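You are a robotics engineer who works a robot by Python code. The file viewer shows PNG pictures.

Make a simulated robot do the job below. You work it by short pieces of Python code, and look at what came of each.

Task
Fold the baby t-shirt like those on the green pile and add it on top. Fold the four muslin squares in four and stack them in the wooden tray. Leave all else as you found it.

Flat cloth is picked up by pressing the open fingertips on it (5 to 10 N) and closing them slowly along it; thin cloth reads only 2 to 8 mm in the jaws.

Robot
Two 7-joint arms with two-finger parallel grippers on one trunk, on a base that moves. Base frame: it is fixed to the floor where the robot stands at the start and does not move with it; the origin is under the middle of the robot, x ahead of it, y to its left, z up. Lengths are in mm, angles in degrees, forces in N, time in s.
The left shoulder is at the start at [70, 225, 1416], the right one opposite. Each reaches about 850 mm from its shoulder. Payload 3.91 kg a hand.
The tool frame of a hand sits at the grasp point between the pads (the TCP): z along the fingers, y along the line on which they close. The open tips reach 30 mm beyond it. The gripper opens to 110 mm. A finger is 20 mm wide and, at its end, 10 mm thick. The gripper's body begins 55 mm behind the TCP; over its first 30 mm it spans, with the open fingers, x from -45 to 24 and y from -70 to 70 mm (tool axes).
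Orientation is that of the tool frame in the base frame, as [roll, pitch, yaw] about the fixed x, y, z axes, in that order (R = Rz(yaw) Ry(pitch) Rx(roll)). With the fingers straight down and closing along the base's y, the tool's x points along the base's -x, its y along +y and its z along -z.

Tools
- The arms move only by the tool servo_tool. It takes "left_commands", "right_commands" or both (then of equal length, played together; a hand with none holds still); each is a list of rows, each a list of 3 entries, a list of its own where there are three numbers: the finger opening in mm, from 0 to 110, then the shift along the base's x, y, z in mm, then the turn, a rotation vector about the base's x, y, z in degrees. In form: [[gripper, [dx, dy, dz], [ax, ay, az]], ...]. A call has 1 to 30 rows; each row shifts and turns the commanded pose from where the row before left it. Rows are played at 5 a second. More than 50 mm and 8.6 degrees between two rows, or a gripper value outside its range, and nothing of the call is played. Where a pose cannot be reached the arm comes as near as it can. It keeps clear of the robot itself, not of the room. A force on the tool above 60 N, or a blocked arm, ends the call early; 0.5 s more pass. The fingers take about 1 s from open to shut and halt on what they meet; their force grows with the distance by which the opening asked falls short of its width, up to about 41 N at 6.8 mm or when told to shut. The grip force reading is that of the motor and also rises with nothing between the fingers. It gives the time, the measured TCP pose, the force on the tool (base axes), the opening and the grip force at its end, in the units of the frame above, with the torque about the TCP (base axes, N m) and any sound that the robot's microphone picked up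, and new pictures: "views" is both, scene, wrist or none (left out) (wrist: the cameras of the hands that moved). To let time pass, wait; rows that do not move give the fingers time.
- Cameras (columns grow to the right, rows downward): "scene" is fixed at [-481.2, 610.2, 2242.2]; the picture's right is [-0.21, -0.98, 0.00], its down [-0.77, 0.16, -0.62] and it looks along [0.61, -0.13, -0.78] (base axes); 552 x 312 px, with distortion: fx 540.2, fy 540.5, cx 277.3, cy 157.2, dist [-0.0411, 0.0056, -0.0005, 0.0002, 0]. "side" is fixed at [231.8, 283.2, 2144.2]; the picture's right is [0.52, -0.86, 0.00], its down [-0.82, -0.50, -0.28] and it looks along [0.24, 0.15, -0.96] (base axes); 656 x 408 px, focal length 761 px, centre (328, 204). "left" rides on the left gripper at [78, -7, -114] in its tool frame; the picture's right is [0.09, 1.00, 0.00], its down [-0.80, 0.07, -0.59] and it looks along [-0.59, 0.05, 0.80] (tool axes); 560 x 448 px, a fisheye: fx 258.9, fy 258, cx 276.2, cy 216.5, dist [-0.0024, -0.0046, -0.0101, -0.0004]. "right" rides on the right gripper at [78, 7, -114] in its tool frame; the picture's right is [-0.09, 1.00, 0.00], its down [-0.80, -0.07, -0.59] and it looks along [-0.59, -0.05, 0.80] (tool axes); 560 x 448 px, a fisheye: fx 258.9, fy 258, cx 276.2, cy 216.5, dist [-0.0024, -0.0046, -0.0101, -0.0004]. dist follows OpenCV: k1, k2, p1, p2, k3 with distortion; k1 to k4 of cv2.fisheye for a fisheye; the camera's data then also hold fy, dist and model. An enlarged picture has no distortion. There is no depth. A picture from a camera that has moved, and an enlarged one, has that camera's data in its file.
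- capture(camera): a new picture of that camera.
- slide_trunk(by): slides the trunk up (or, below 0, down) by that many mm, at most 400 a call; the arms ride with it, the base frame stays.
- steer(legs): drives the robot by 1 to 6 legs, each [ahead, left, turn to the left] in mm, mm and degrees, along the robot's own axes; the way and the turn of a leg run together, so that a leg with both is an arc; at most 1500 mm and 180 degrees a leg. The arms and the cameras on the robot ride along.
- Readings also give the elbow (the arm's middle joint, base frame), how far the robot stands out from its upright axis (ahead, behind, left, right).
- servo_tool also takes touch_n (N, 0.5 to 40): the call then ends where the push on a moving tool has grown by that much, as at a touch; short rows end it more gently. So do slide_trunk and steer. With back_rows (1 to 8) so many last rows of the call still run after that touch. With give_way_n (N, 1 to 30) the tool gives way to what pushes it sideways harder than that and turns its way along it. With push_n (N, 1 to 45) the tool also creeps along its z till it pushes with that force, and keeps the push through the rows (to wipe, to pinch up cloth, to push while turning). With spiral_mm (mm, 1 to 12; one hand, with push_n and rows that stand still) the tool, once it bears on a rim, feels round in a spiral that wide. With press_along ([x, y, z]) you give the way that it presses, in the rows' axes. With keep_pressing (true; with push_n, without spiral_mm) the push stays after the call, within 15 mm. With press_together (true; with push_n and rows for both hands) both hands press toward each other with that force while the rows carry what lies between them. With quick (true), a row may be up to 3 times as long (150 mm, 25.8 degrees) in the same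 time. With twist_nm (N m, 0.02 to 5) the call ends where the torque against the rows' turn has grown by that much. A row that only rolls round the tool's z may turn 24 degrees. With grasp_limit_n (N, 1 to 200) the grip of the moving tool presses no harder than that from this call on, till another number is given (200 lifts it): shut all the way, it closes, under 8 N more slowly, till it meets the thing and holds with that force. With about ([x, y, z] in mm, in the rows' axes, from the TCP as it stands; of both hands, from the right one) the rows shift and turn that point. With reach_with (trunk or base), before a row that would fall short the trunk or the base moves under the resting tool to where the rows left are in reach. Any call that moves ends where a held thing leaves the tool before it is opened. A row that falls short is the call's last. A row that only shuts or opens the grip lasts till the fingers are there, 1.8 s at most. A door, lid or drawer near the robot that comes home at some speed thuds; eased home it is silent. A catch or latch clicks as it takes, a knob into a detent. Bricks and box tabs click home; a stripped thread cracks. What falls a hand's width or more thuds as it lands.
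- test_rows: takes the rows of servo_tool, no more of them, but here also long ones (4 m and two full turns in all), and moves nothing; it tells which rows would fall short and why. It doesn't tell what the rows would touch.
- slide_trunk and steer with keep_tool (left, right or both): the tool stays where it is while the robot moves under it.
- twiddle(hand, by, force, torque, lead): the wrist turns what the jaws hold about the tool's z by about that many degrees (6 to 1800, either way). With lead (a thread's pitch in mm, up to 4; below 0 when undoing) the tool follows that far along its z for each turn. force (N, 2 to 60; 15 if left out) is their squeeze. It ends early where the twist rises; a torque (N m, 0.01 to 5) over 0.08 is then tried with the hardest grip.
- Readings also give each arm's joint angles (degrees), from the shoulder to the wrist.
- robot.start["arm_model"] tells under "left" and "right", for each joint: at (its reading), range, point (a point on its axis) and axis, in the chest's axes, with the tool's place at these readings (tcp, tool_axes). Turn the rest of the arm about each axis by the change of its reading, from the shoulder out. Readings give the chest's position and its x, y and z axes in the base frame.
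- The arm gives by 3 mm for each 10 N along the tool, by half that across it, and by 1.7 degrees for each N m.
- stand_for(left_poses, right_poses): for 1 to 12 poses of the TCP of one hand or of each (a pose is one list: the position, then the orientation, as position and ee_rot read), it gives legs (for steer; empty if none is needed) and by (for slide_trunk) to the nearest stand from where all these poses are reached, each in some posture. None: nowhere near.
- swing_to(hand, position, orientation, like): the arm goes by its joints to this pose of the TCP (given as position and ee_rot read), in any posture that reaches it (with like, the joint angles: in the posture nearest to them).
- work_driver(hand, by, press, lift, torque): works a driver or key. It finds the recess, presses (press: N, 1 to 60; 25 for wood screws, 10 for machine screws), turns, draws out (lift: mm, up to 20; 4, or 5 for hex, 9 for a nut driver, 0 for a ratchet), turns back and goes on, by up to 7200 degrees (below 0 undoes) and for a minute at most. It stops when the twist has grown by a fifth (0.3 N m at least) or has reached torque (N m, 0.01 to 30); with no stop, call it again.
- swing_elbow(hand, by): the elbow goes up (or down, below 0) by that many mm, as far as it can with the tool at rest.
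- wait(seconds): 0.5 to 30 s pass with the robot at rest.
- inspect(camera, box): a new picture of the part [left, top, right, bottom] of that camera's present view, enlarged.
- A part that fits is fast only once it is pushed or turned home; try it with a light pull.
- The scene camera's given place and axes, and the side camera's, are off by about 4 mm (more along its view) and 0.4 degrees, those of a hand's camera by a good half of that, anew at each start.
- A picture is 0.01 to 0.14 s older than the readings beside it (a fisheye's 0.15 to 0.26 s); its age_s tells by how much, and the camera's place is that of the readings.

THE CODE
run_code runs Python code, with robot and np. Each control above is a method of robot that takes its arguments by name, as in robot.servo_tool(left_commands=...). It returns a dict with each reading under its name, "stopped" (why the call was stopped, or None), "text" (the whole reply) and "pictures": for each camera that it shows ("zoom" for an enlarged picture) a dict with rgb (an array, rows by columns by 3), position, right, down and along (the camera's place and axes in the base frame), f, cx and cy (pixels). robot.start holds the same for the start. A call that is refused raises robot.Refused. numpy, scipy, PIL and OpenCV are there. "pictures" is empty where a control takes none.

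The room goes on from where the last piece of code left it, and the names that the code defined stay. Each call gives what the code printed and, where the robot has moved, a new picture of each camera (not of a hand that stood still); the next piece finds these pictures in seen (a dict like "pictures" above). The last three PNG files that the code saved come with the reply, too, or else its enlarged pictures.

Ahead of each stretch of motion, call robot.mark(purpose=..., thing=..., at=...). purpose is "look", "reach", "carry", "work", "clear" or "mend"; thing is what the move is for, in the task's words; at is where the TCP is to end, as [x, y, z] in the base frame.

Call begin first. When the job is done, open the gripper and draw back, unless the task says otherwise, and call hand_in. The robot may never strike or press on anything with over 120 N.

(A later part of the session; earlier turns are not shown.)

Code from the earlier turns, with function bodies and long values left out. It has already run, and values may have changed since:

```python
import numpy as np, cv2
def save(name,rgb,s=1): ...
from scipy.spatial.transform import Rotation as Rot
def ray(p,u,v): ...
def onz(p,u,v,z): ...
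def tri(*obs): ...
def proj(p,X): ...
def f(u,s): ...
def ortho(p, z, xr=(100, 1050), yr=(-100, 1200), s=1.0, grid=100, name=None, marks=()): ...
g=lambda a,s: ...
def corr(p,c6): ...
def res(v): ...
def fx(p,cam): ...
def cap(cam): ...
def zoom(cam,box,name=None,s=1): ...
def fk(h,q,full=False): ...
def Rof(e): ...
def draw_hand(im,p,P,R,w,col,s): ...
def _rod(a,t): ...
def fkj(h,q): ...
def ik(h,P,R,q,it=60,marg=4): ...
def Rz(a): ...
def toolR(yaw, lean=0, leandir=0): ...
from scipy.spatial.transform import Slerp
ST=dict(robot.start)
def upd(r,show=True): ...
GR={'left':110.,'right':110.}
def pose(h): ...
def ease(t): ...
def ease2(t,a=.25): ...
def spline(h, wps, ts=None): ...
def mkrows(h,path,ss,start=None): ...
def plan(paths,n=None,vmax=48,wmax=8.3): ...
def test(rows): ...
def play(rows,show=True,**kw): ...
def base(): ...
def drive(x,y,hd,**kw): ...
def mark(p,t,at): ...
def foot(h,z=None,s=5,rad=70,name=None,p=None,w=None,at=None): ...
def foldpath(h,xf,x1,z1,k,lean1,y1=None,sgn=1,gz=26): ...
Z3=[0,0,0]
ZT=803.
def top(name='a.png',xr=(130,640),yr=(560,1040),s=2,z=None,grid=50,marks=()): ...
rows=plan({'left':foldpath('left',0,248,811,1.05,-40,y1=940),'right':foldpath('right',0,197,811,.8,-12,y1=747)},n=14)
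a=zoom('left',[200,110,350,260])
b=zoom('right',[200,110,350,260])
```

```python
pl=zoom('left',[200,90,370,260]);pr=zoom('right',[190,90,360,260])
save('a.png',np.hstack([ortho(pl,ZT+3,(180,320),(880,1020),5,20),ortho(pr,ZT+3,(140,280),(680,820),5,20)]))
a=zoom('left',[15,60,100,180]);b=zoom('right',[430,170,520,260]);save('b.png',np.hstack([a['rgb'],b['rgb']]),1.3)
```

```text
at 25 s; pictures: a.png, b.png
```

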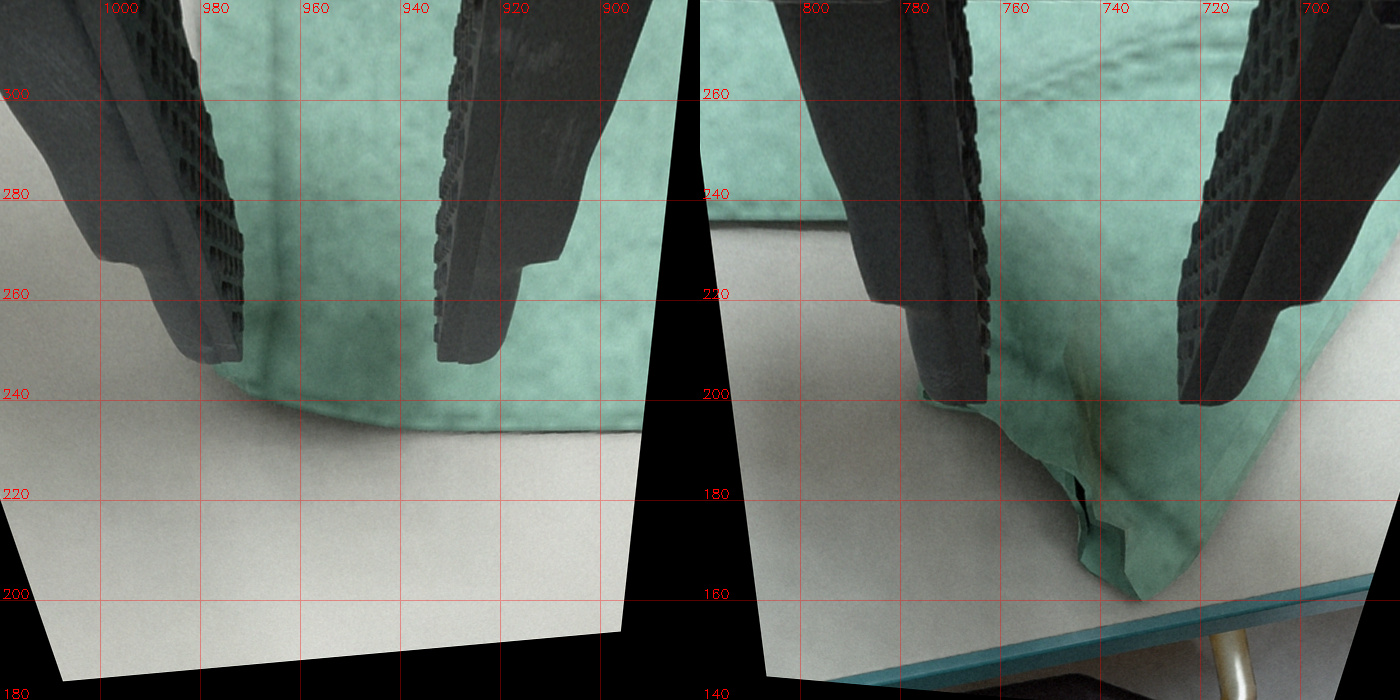

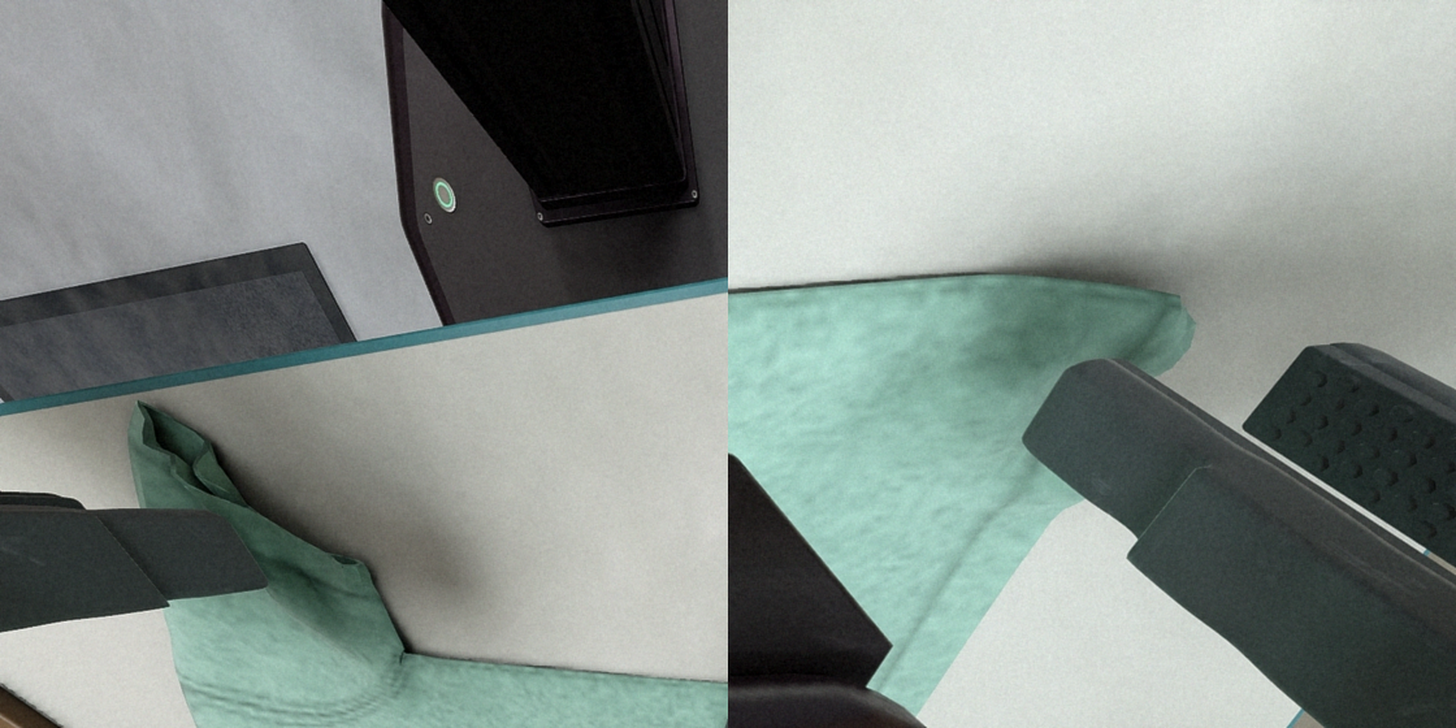

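```python
def dirv(a): return np.array([np.cos(np.radians(a)),np.sin(np.radians(a)),0.])
mark('mend','baby t-shirt',[248,960,846])
rows=plan({'left':spline('left',[([247,956,866],toolR(-60),26),([248,960,848],toolR(-90),24)],ts=[.65,1]),'right':spline('right',[([195,744,866],toolR(42),26),([194,742.5,852],toolR(60),24)],ts=[.65,1])})
if test(rows): play(rows)
save('a.png',np.hstack([foot('left',z=ZT+3),foot('right',z=ZT+3)]))
```

```text
15 rows: every row is in reach
t=28.7 stop=None
 l p=[248.4, 959.4, 847.3] rot=[-179.9, 0.0, 90.1] F=[-0.4, 0.6, 2.1] w=24.3 gf=0.1 q=[81.4, 43.1, -123.4, 117.6, -56.6, -23.0, 59.8] el=[188.0, 1200.0, 1260.0]
 r p=[193.4, 742.9, 852.3] rot=[-180.0, 0.2, -119.8] F=[-0.4, -1.6, 2.3] w=24.3 gf=0.1 q=[-21.7, 15.3, -39.0, 121.8, -24.9, -95.7, 15.8] el=[-6.0, 446.0, 1027.0]
 | left joints allow a turn about the tool's z of: [240.0, -120.0] / right joints allow a turn about the tool's z of: [210.0, 0.0]
at 29 s; pictures: scene, right, left, side, a.png
```

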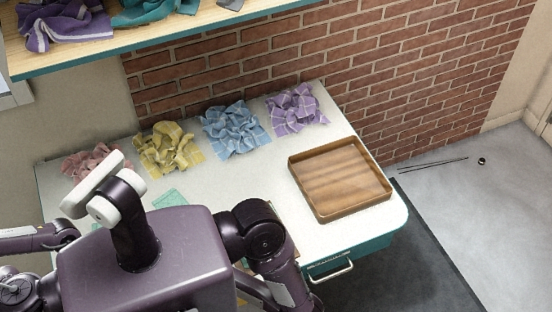

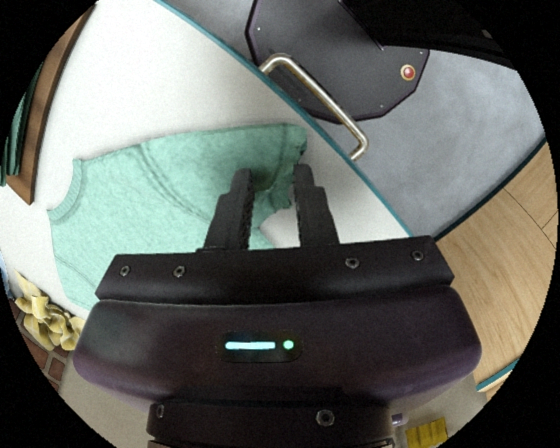

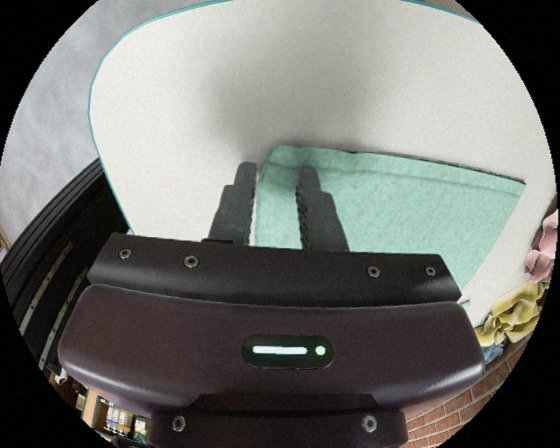

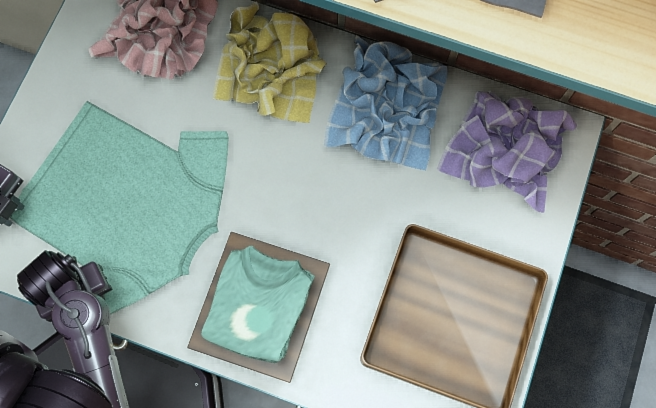

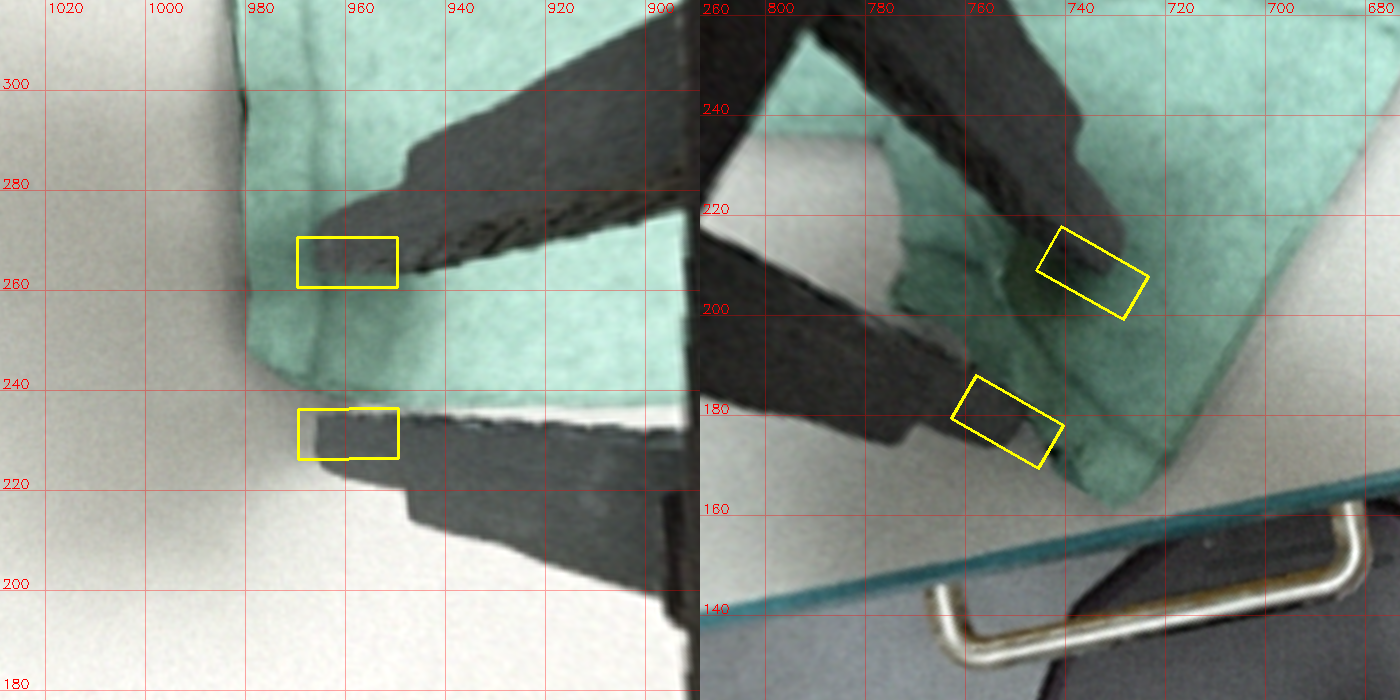

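```python
def pinch(spec,zt=833.,F=7,nstill=3,show=True):
    # spec: hand -> (xy of TCP, shift of the TCP while closing)
    rows={}
    for h,(xy,sh) in spec.items():
        P,R=pose(h);z=zt[h] if isinstance(zt,dict) else zt
        d=np.array([xy[0],xy[1],z])-P
        rows[h]=[[GR[h],[float(a) for a in d*k],Z3] for k in(.5,.35,.15)]
    r=play(rows,show=False)
    if r['stopped']: print('stopped',r['stopped']);return r
    w=max(GR[h] for h in spec);n=int(w//4);rows={}
    for h,(xy,sh) in spec.items():
        g0=GR[h];m=min(n,int(g0//3.2));gs=list(np.linspace(g0,0,m+1)[1:])+[0]*(n-m)
        sh=np.array([sh[0],sh[1],0.])/m
        rows[h]=[[g0,Z3,Z3]]*nstill+[[float(q),[float(a) for a in sh*(0<i<=m)],Z3] for i,q in enumerate(gs+[0])]+[[0,Z3,Z3]]
    return play(rows,push_n=F,show=show)
mark('reach','baby t-shirt',[259,961,833])
r=pinch({'left':((249,961),(10,0)),'right':((194,743),10*dirv(-30))})
a=zoom('left',[200,110,350,260]);b=zoom('right',[200,110,350,260]);save('b.png',np.hstack([a['rgb'],b['rgb']]))
top();
```

```text
t=36.9 stop=None
 l p=[257.9, 961.2, 832.4] rot=[-179.9, 0.1, 89.9] F=[-2.4, 1.1, 6.4] w=2.2 gf=40.5 q=[79.6, 41.9, -123.3, 113.7, -54.7, -22.3, 57.0] el=[191.0, 1196.0, 1252.0]
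 r p=[202.3, 738.7, 833.2] rot=[179.8, 0.5, -119.8] F=[-4.0, 1.4, 6.4] w=3.2 gf=17.7 q=[-21.1, 15.5, -37.5, 118.6, -25.0, -92.3, 14.8] el=[-2.0, 445.0, 1027.0]
 | left joints allow a turn about the tool's z of: [240.0, -120.0] / right joints allow a turn about the tool's z of: [220.0, -220.0]
at 37 s; pictures: scene, right, left, side, b.png, a.png
```

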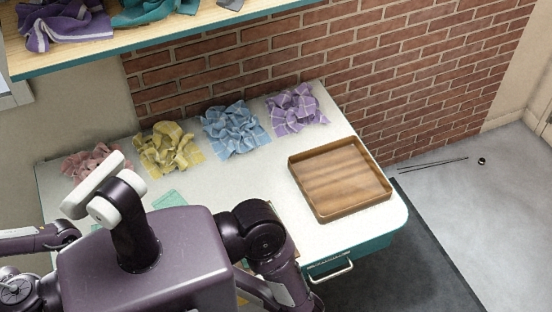

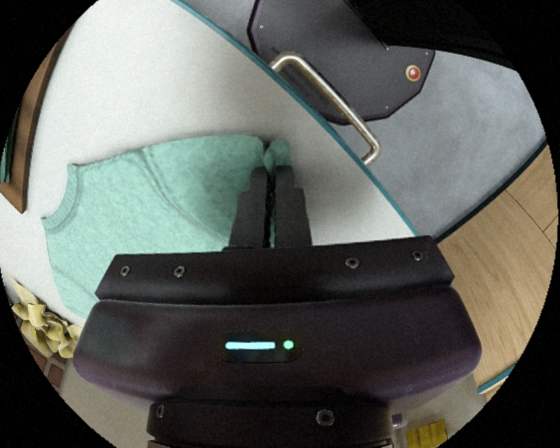

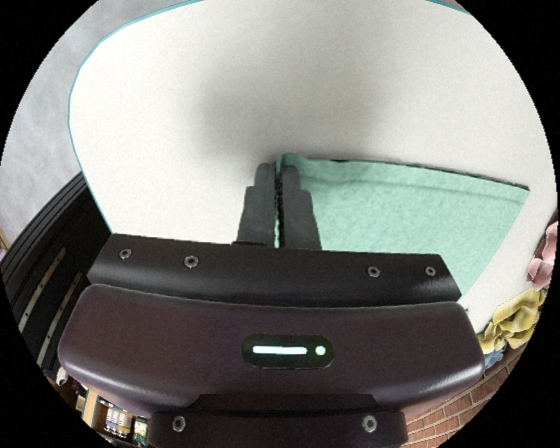

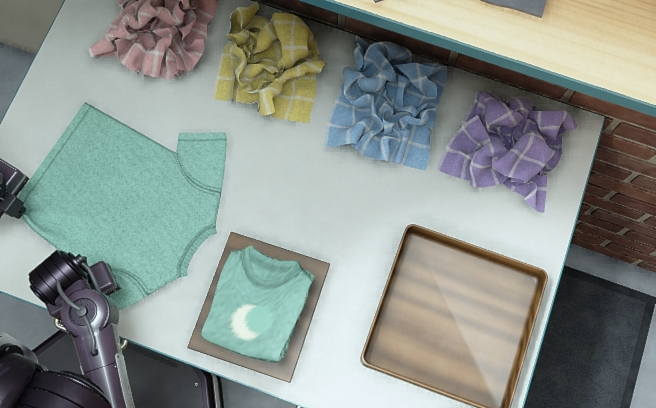

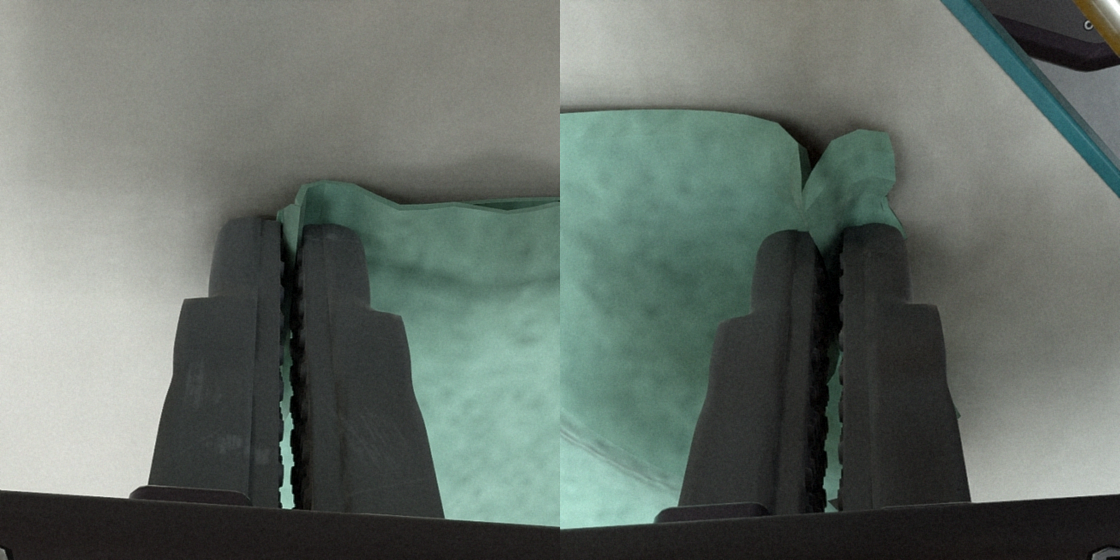

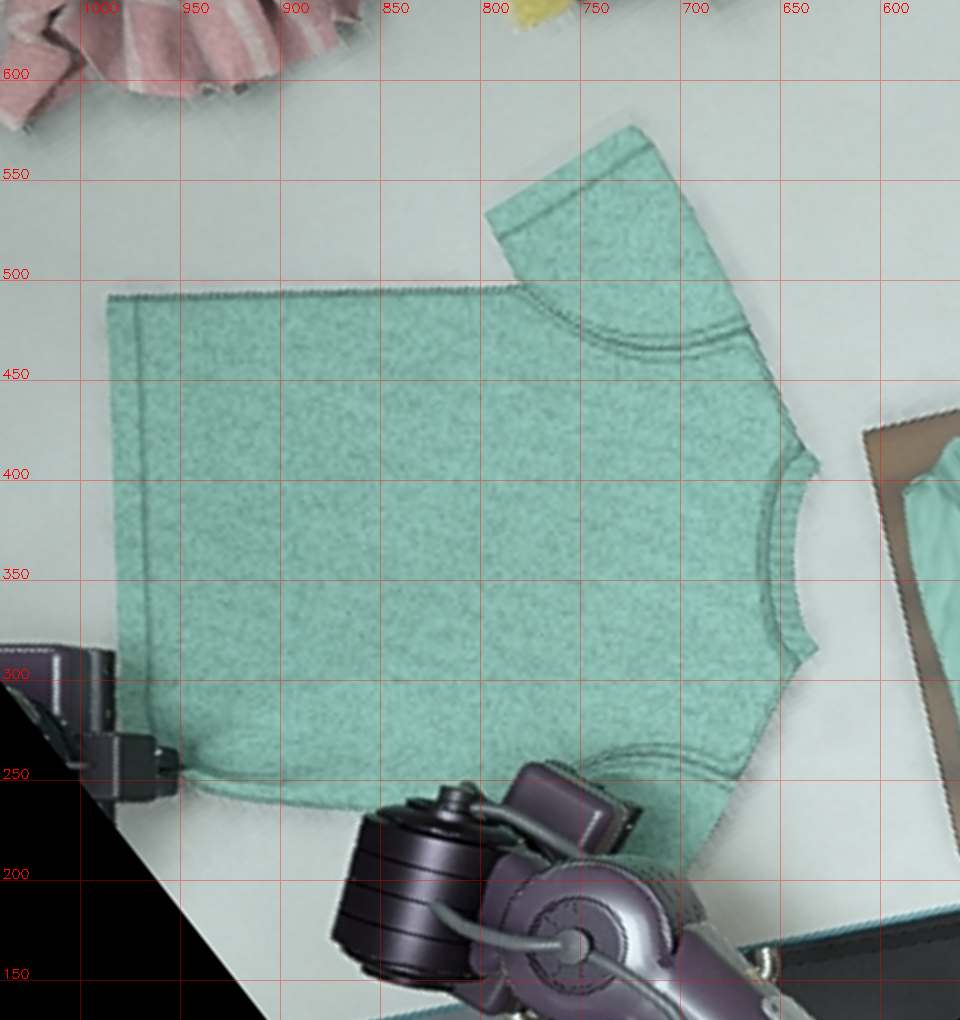

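```python
def arc(h,G1,R1,hgt,gz=28,grip=0):
    P,R=pose(h);G0=P+R[:,2]*gz;G1=np.array(G1,float);sl=Slerp([0,1],Rot.from_matrix(np.array([R,R1])))
    def path(s):
        s=min(max(s,0),1);th=np.pi*s;w=(1-np.cos(th))/2
        w=.7*w+.3*s
        G=G0+(G1-G0)*w+np.array([0,0,hgt*np.sin(th)]);Rs=sl(s).as_matrix()
        return G-Rs[:,2]*gz,Rs,grip
    return path
mark('work','baby t-shirt',[320,961,840])
for lean in(10,0):
    rows=plan({'left':arc('left',[307,961,816],toolR(-90,30,180),20),'right':arc('right',[363,738,816],toolR(118,lean,208),60)},n=14)
    if test(rows): play(rows);break
top();
a=zoom('left',[170,80,380,260]);b=zoom('right',[170,80,380,260]);save('b.png',np.hstack([a['rgb'],b['rgb']]),1.2)
```

```text
14 rows: right hand would fall short: row 3, 4, 5, 6, 7, 8, 9 (row 3: the arm would meet the robot's body; short by 14.0 mm and 4.0 degrees; another posture of the arm reaches the last pose; with reach_with the robot looks for a place from which the rows are in reach)
14 rows: right hand would fall short: row 3, 4, 5, 6, 7, 8 (row 3: the arm would meet the robot's body; short by 11.0 mm and 3.0 degrees; another posture of the arm reaches the last pose; with reach_with the robot looks for a place from which the rows are in reach)
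at 37 s; pictures: scene, side, a.png, b.png
```

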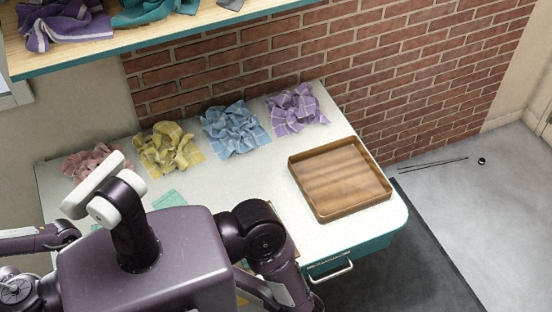

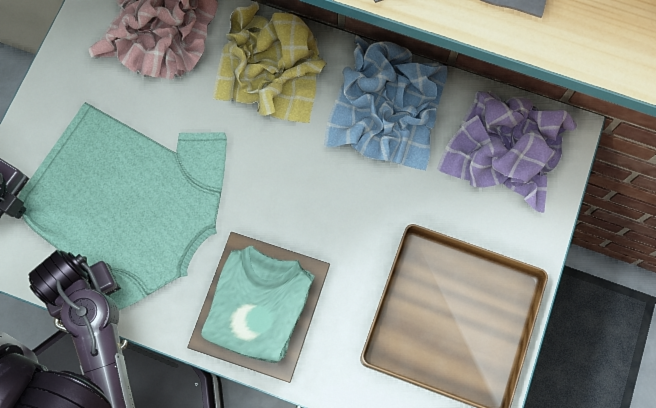

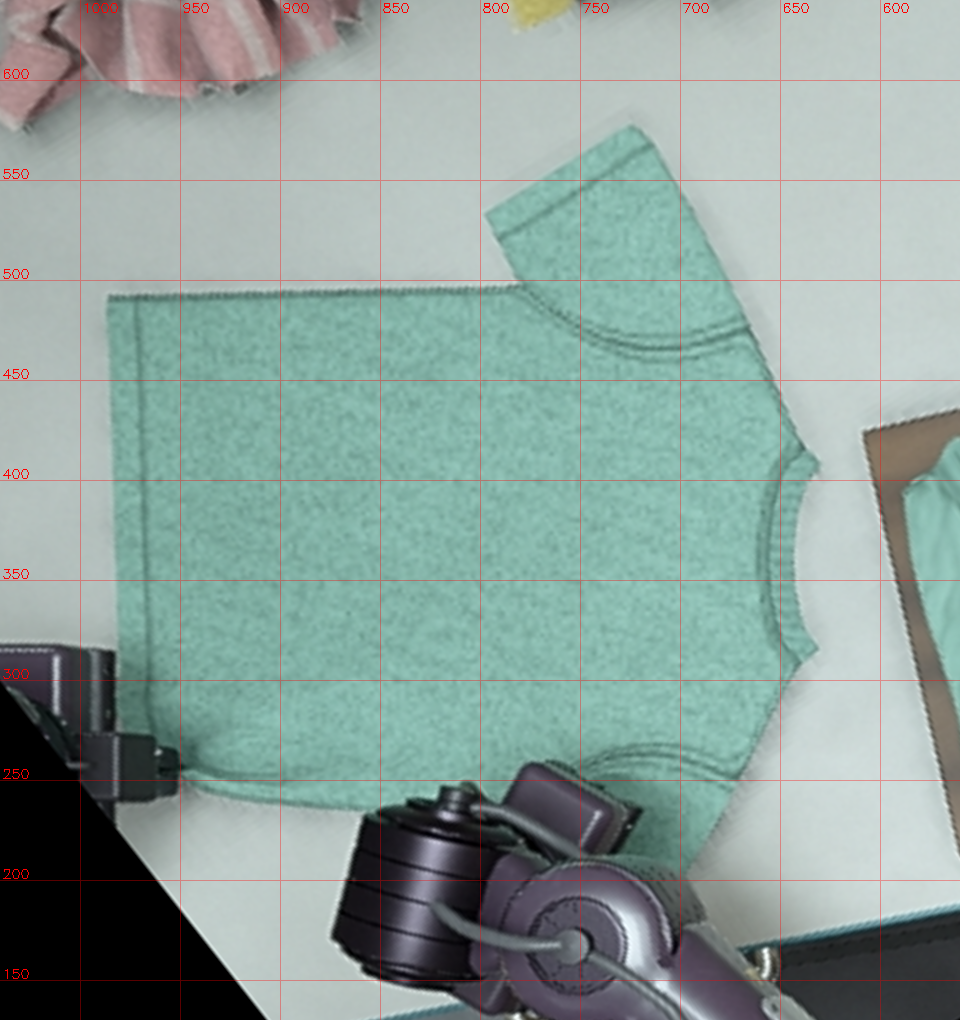

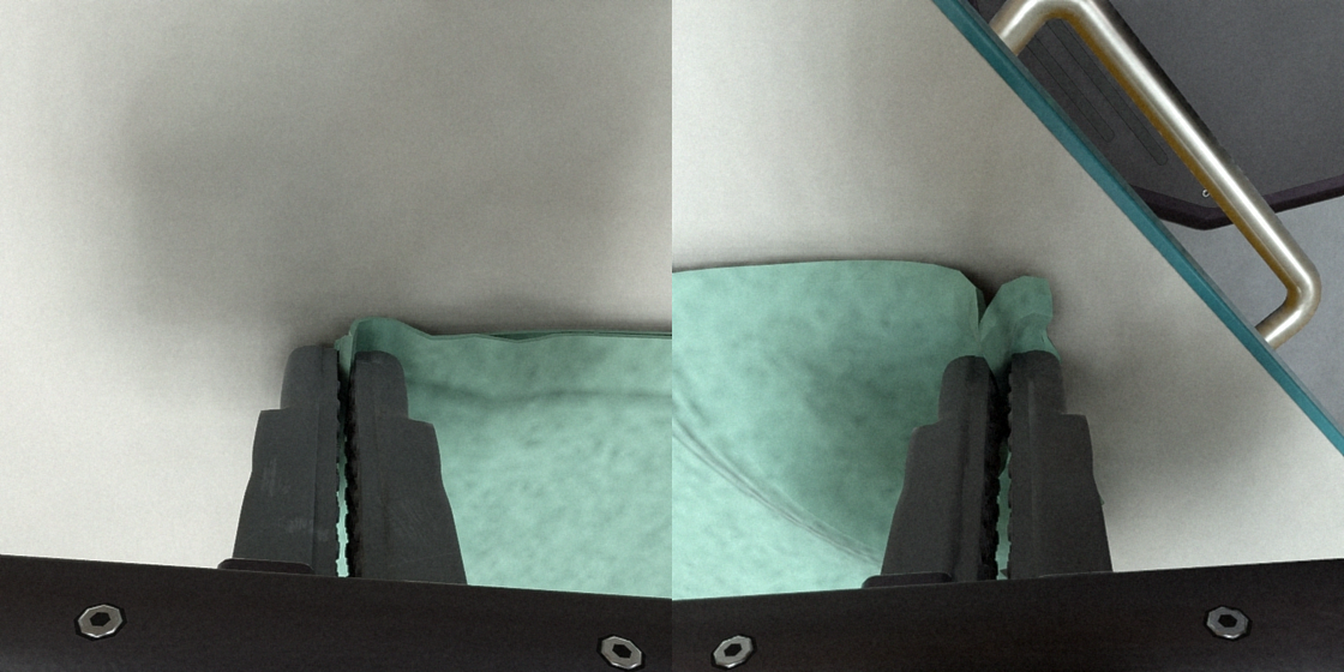

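```python
def arc2(h,G1,Rs_,hgt,gz=28,grip=0,ts=None):
    P,R=pose(h);G0=P+R[:,2]*gz;G1=np.array(G1,float)
    sl=Slerp(np.linspace(0,1,len(Rs_)+1) if ts is None else [0]+list(ts),Rot.from_matrix(np.array([R]+list(Rs_))))
    def path(s):
        s=min(max(s,0),1);th=np.pi*s;w=.7*(1-np.cos(th))/2+.3*s
        G=G0+(G1-G0)*w+np.array([0,0,hgt*np.sin(th)]);Rs=sl(s).as_matrix()
        return G-Rs[:,2]*gz,Rs,grip
    return path
for mid,hg in[(toolR(70,8,180),55),(toolR(65,12,180),55),(toolR(80,10,140),55),(toolR(80,10,220),55),(toolR(60,0,180),50)]:
    rows=plan({'left':arc('left',[307,961,816],toolR(-90,30,180),20),'right':arc2('right',[363,738,816],[mid,toolR(112,8,208)],hg,ts=[.35,1])},n=14)
    test(rows)
```

```text
14 rows: right hand would fall short: row 3, 4, 5, 6, 7, 8 (row 3: the arm would meet the robot's body; short by 14.0 mm and 2.0 degrees; another posture of the arm reaches the last pose; with reach_with the robot looks for a place from which the rows are in reach)
14 rows: right hand would fall short: row 3, 4, 5, 6, 7, 8 (row 3: the arm would meet the robot's body; short by 14.0 mm and 3.0 degrees; another posture of the arm reaches the last pose; with reach_with the robot looks for a place from which the rows are in reach)
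14 rows: every row is in reach
14 rows: right hand would fall short: row 2, 3, 4, 5, 6, 7, 8 (row 2: the arm would meet the robot's body; short by 3.0 mm and 1.0 degrees; another posture of the arm reaches the last pose; with reach_with the robot looks for a place from which the rows are in reach)
14 rows: right hand would fall short: row 3, 4, 5, 6, 7, 8, 9, 10 (row 3: the arm would meet the robot's body; short by 6.0 mm and 0.0 degrees; another posture of the arm reaches the last pose; with reach_with the robot looks for a place from which the rows are in reach)
at 37 s; pictures: scene, side
```

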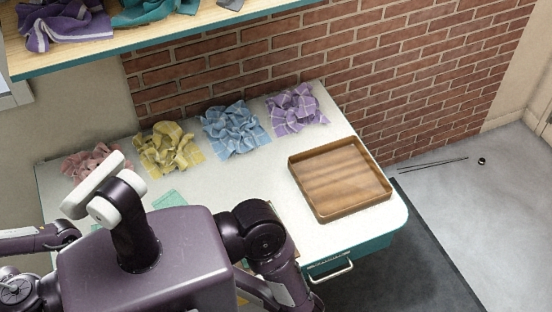

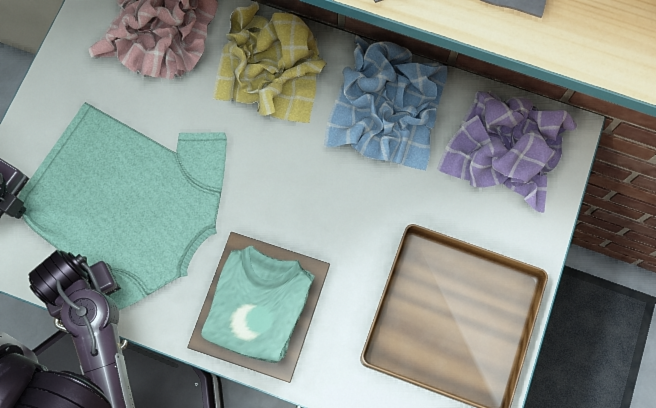

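```python
mark('work','baby t-shirt',[320,961,840])
rows=plan({'left':arc('left',[307,961,816],toolR(-90,30,180),20),'right':arc2('right',[363,738,816],[toolR(80,10,140),toolR(112,8,208)],55,ts=[.35,1])},n=14)
play(rows)
top();
a=zoom('left',[170,80,380,260]);b=zoom('right',[170,80,380,260]);save('b.png',np.hstack([a['rgb'],b['rgb']]),1.2)
```

```text
t=41.1 stop=None
 l p=[322.4, 960.7, 838.9] rot=[-150.0, -0.2, 90.0] F=[-0.1, -0.7, -0.3] w=2.2 gf=41.1 q=[78.9, 18.9, -120.1, 73.3, -76.2, 20.3, 43.5] el=[262.0, 1099.0, 1240.0]
 r p=[367.0, 739.1, 841.1] rot=[172.2, -1.3, -68.4] F=[0.3, -0.1, 2.3] w=3.2 gf=17.3 q=[-0.4, -2.9, -21.6, 96.4, -11.2, -105.0, -68.9] el=[87.0, 553.0, 1006.0]
 | left joints allow a turn about the tool's z of: [230.0, -130.0] / right joints allow a turn about the tool's z of: [40.0, -60.0]
at 41 s; pictures: scene, right, left, side, a.png, b.png
```

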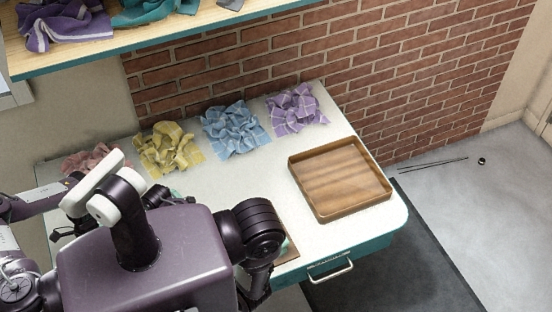

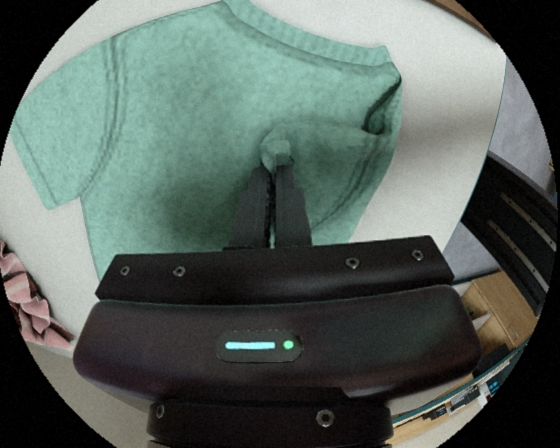

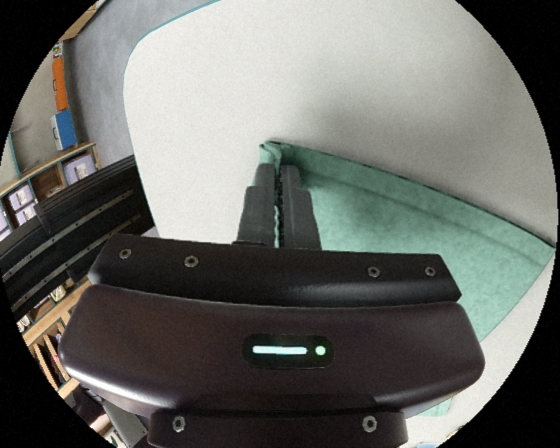

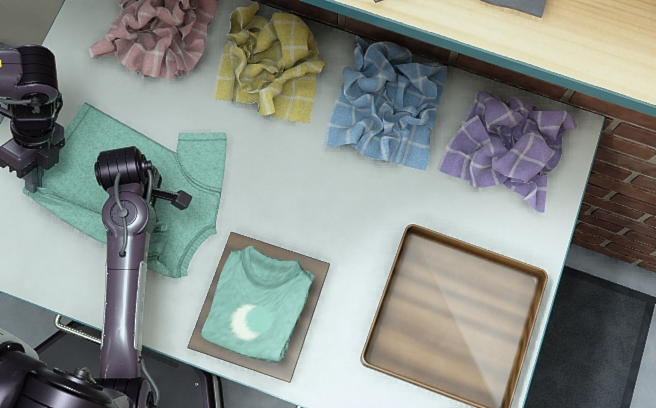

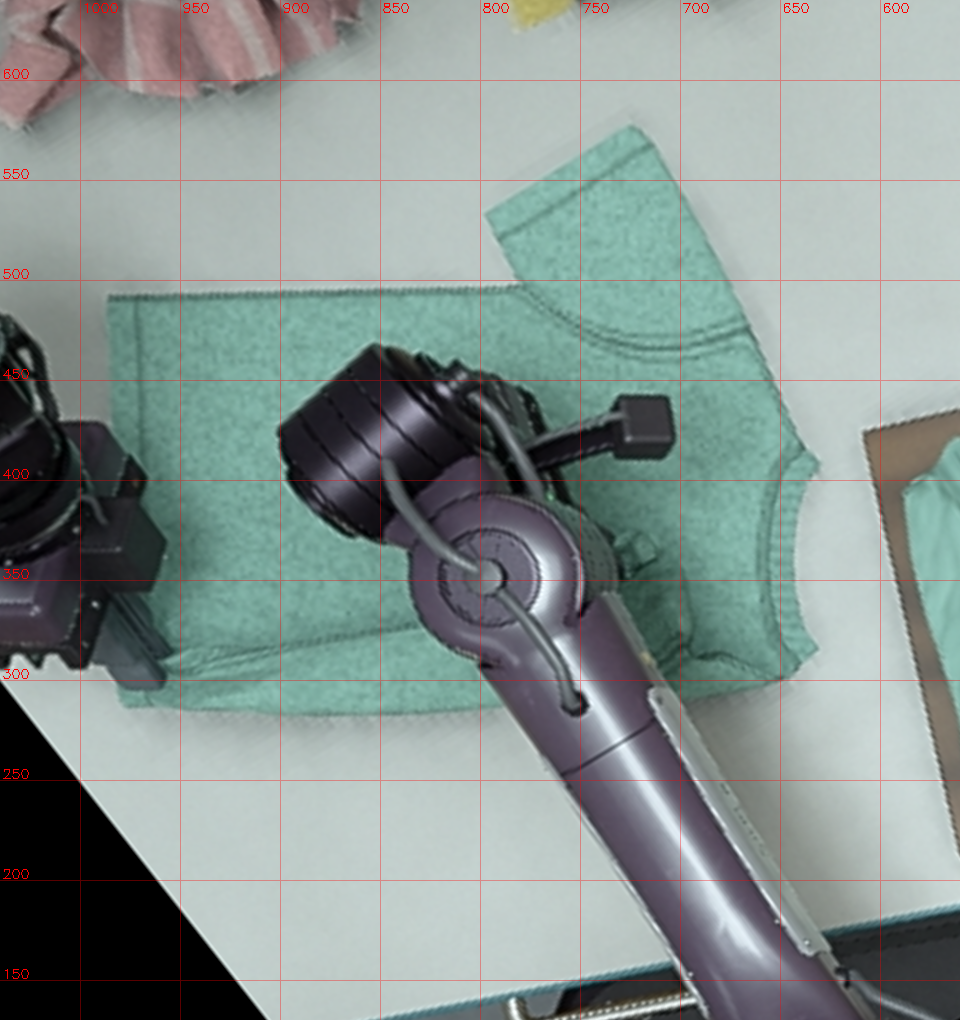

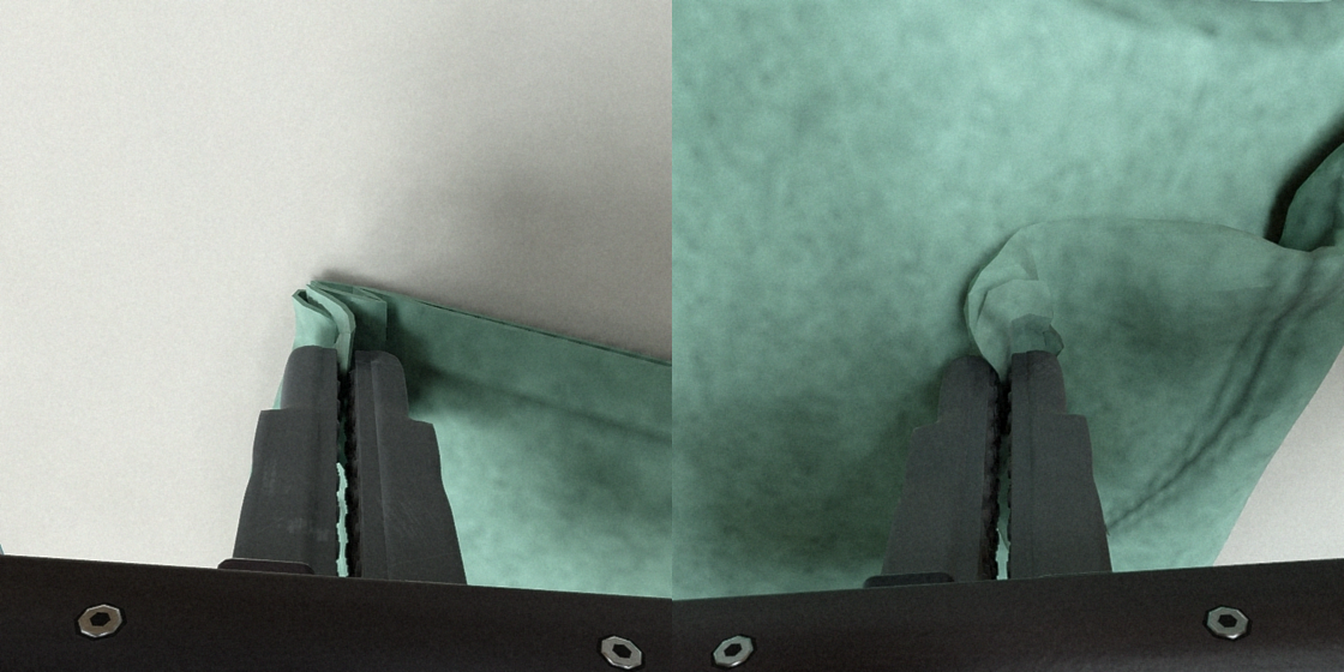

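```python
mark('clear','baby t-shirt',[360,962,870])
dr=dirv(22)
rel={'left':[[6,Z3,Z3],[11,[2,0,0],Z3],[12,[7,0,0],Z3],[12,[10,0,0],Z3],[14,[12,0,4],Z3]],
     'right':[[7,Z3,Z3],[12,list(2*dr),Z3],[14,list(7*dr+[0,0,-1]),Z3],[14,list(10*dr),Z3],[16,list(12*dr+[0,0,4]),Z3]]}
def endpose(h,rows):
    P,R=pose(h)
    for r in rows: P=P+np.array(r[1]);R=Rot.from_rotvec(np.radians(r[2])).as_matrix()@R
    return P,R
def after(rows,fn):
    # plan further rows from where these end
    keep=dict(ST);kg=dict(GR)
    for h in rows:
        P,R=endpose(h,rows[h]);ST[h+'_position']=P;ST[h+'_ee_rot']=Rot.from_matrix(R).as_euler('xyz',degrees=True);GR[h]=rows[h][-1][0]
    try: nxt=fn()
    finally: ST.update(keep);GR.update(kg)
    n0=len(next(iter(rows.values())));n1=len(next(iter(nxt.values())));out={}
    for h in set(rows)|set(nxt):
        a=rows.get(h) or [[GR[h],Z3,Z3]]*n0
        out[h]=a+(nxt.get(h) or [[a[-1][0],Z3,Z3]]*n1)
    return {h:[[float(r[0]),[float(x) for x in r[1]],[float(x) for x in r[2]]] for r in rr] for h,rr in out.items()}
rows=after(rel,lambda:plan({'left':spline('left',[([420,964,875],toolR(-90,14,180),24),([479,968,850],toolR(-90),24)]),'right':spline('right',[([480,748,875],None,24),([551,740,850],toolR(120),24)])}))
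if test(rows): play(rows)
top();
save('b.png',np.hstack([foot('left',z=ZT+3),foot('right',z=ZT+3)]))
```

```text
10 rows: every row is in reach
t=43.8 stop=None
 l p=[478.5, 968.7, 850.2] rot=[179.9, 0.2, 90.0] F=[0.3, -0.1, 2.1] w=24.3 gf=0.0 q=[84.3, 19.0, -120.7, 68.6, -57.3, 6.0, 43.2] el=[267.0, 1100.0, 1267.0]
 r p=[550.8, 739.6, 850.1] rot=[-179.8, 0.3, -59.8] F=[-0.9, -0.2, 0.6] w=23.7 gf=0.0 q=[27.3, -5.9, -9.7, 64.2, -16.9, -91.7, -82.2] el=[221.0, 588.0, 1050.0]
 | left joints allow a turn about the tool's z of: [230.0, -150.0] / right joints allow a turn about the tool's z of: [130.0, -220.0]
at 44 s; pictures: scene, right, left, side, a.png, b.png
```

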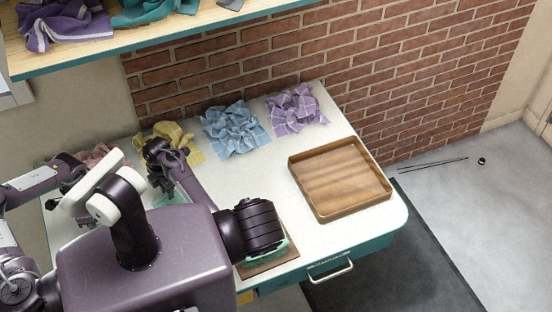

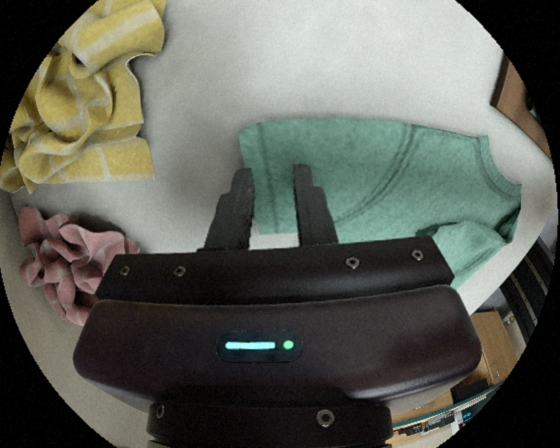

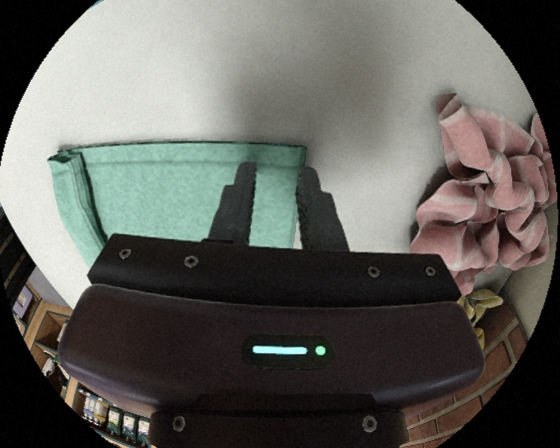

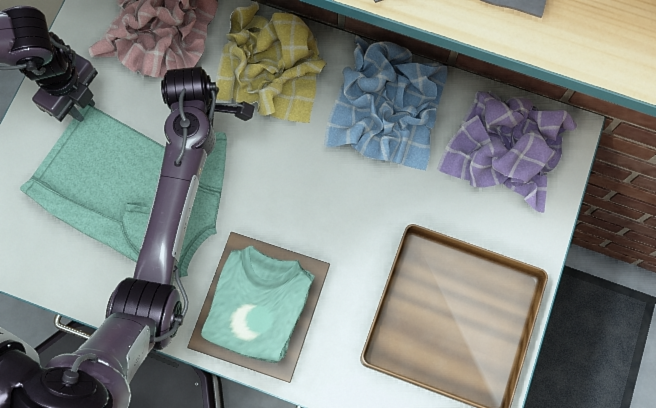

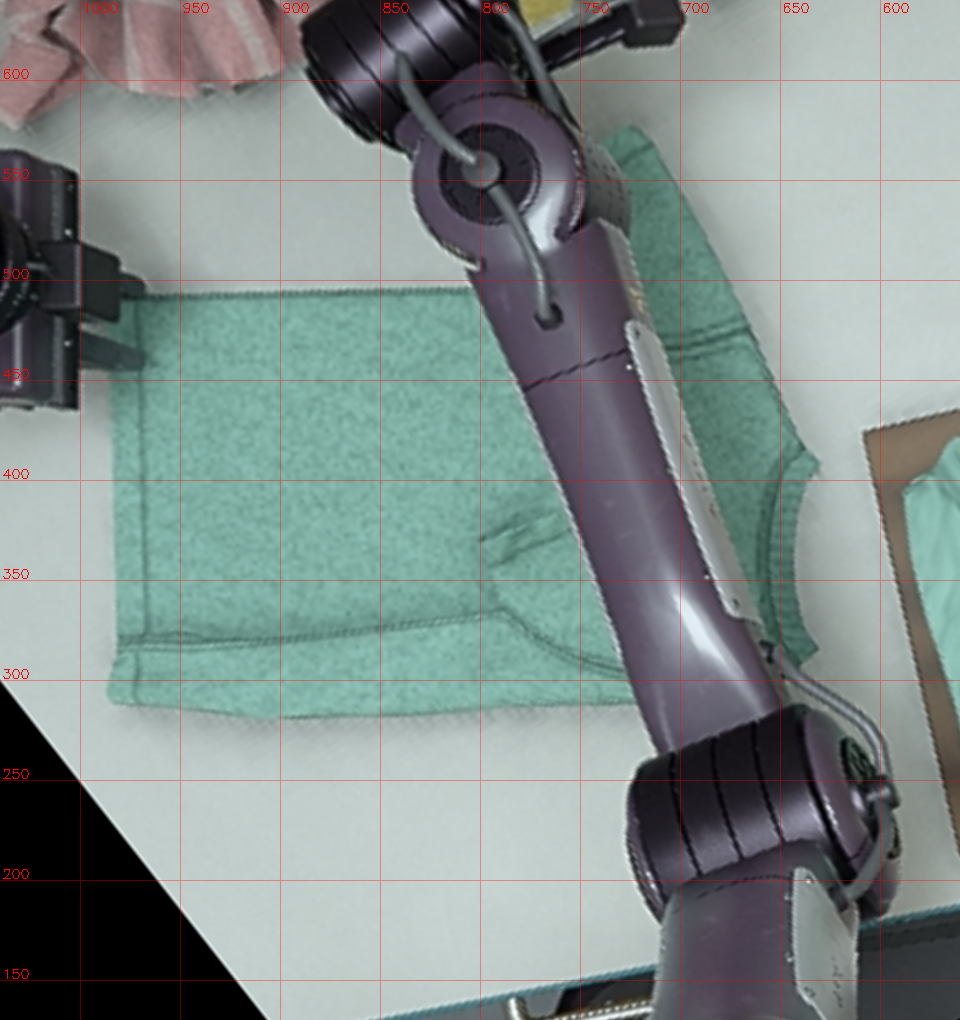

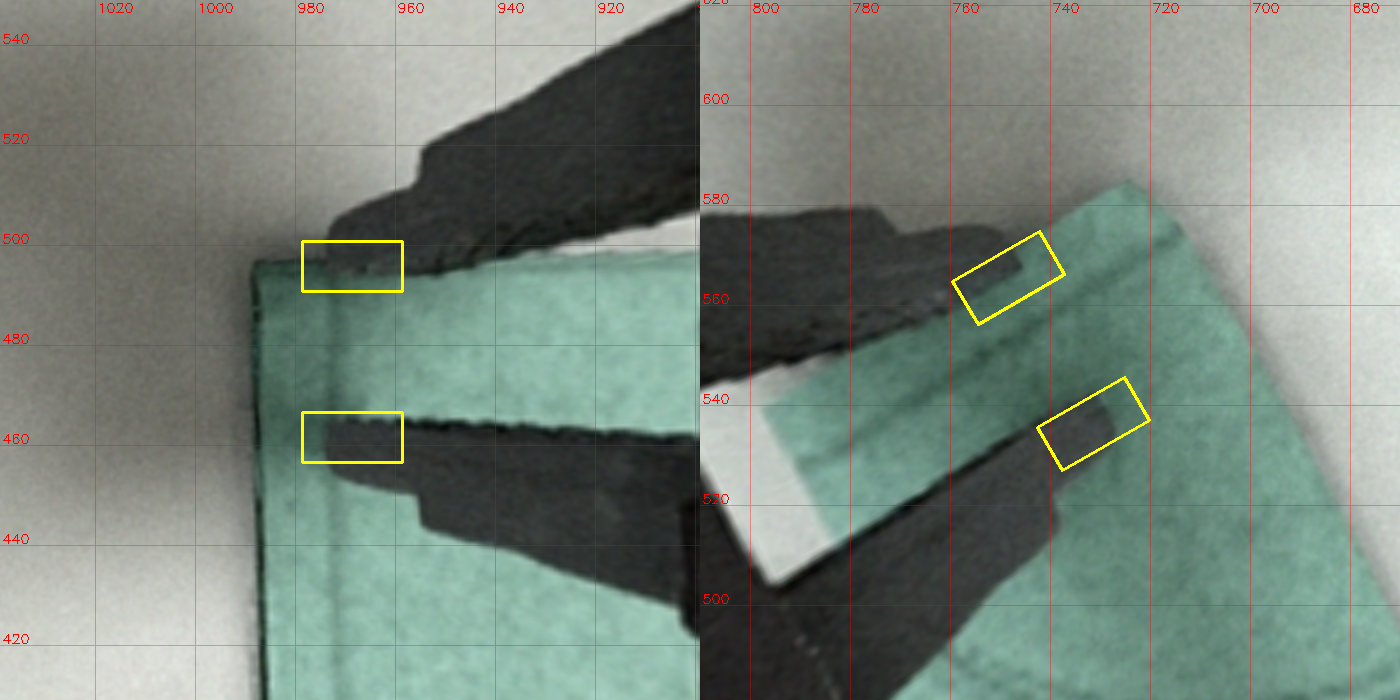

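```python
a=zoom('left',[35,125,135,250]);b=zoom('right',[400,160,535,295]);save('b.png',np.hstack([a['rgb'],b['rgb']]),1.2)
pl=cap('left');pr=cap('right')
save('a.png',np.hstack([ortho(pl,ZT+4,(260,520),(860,1020),3,20),ortho(pr,ZT+4,(260,520),(610,850),3,20)]))
```

```text
at 44 s; pictures: b.png, a.png
```

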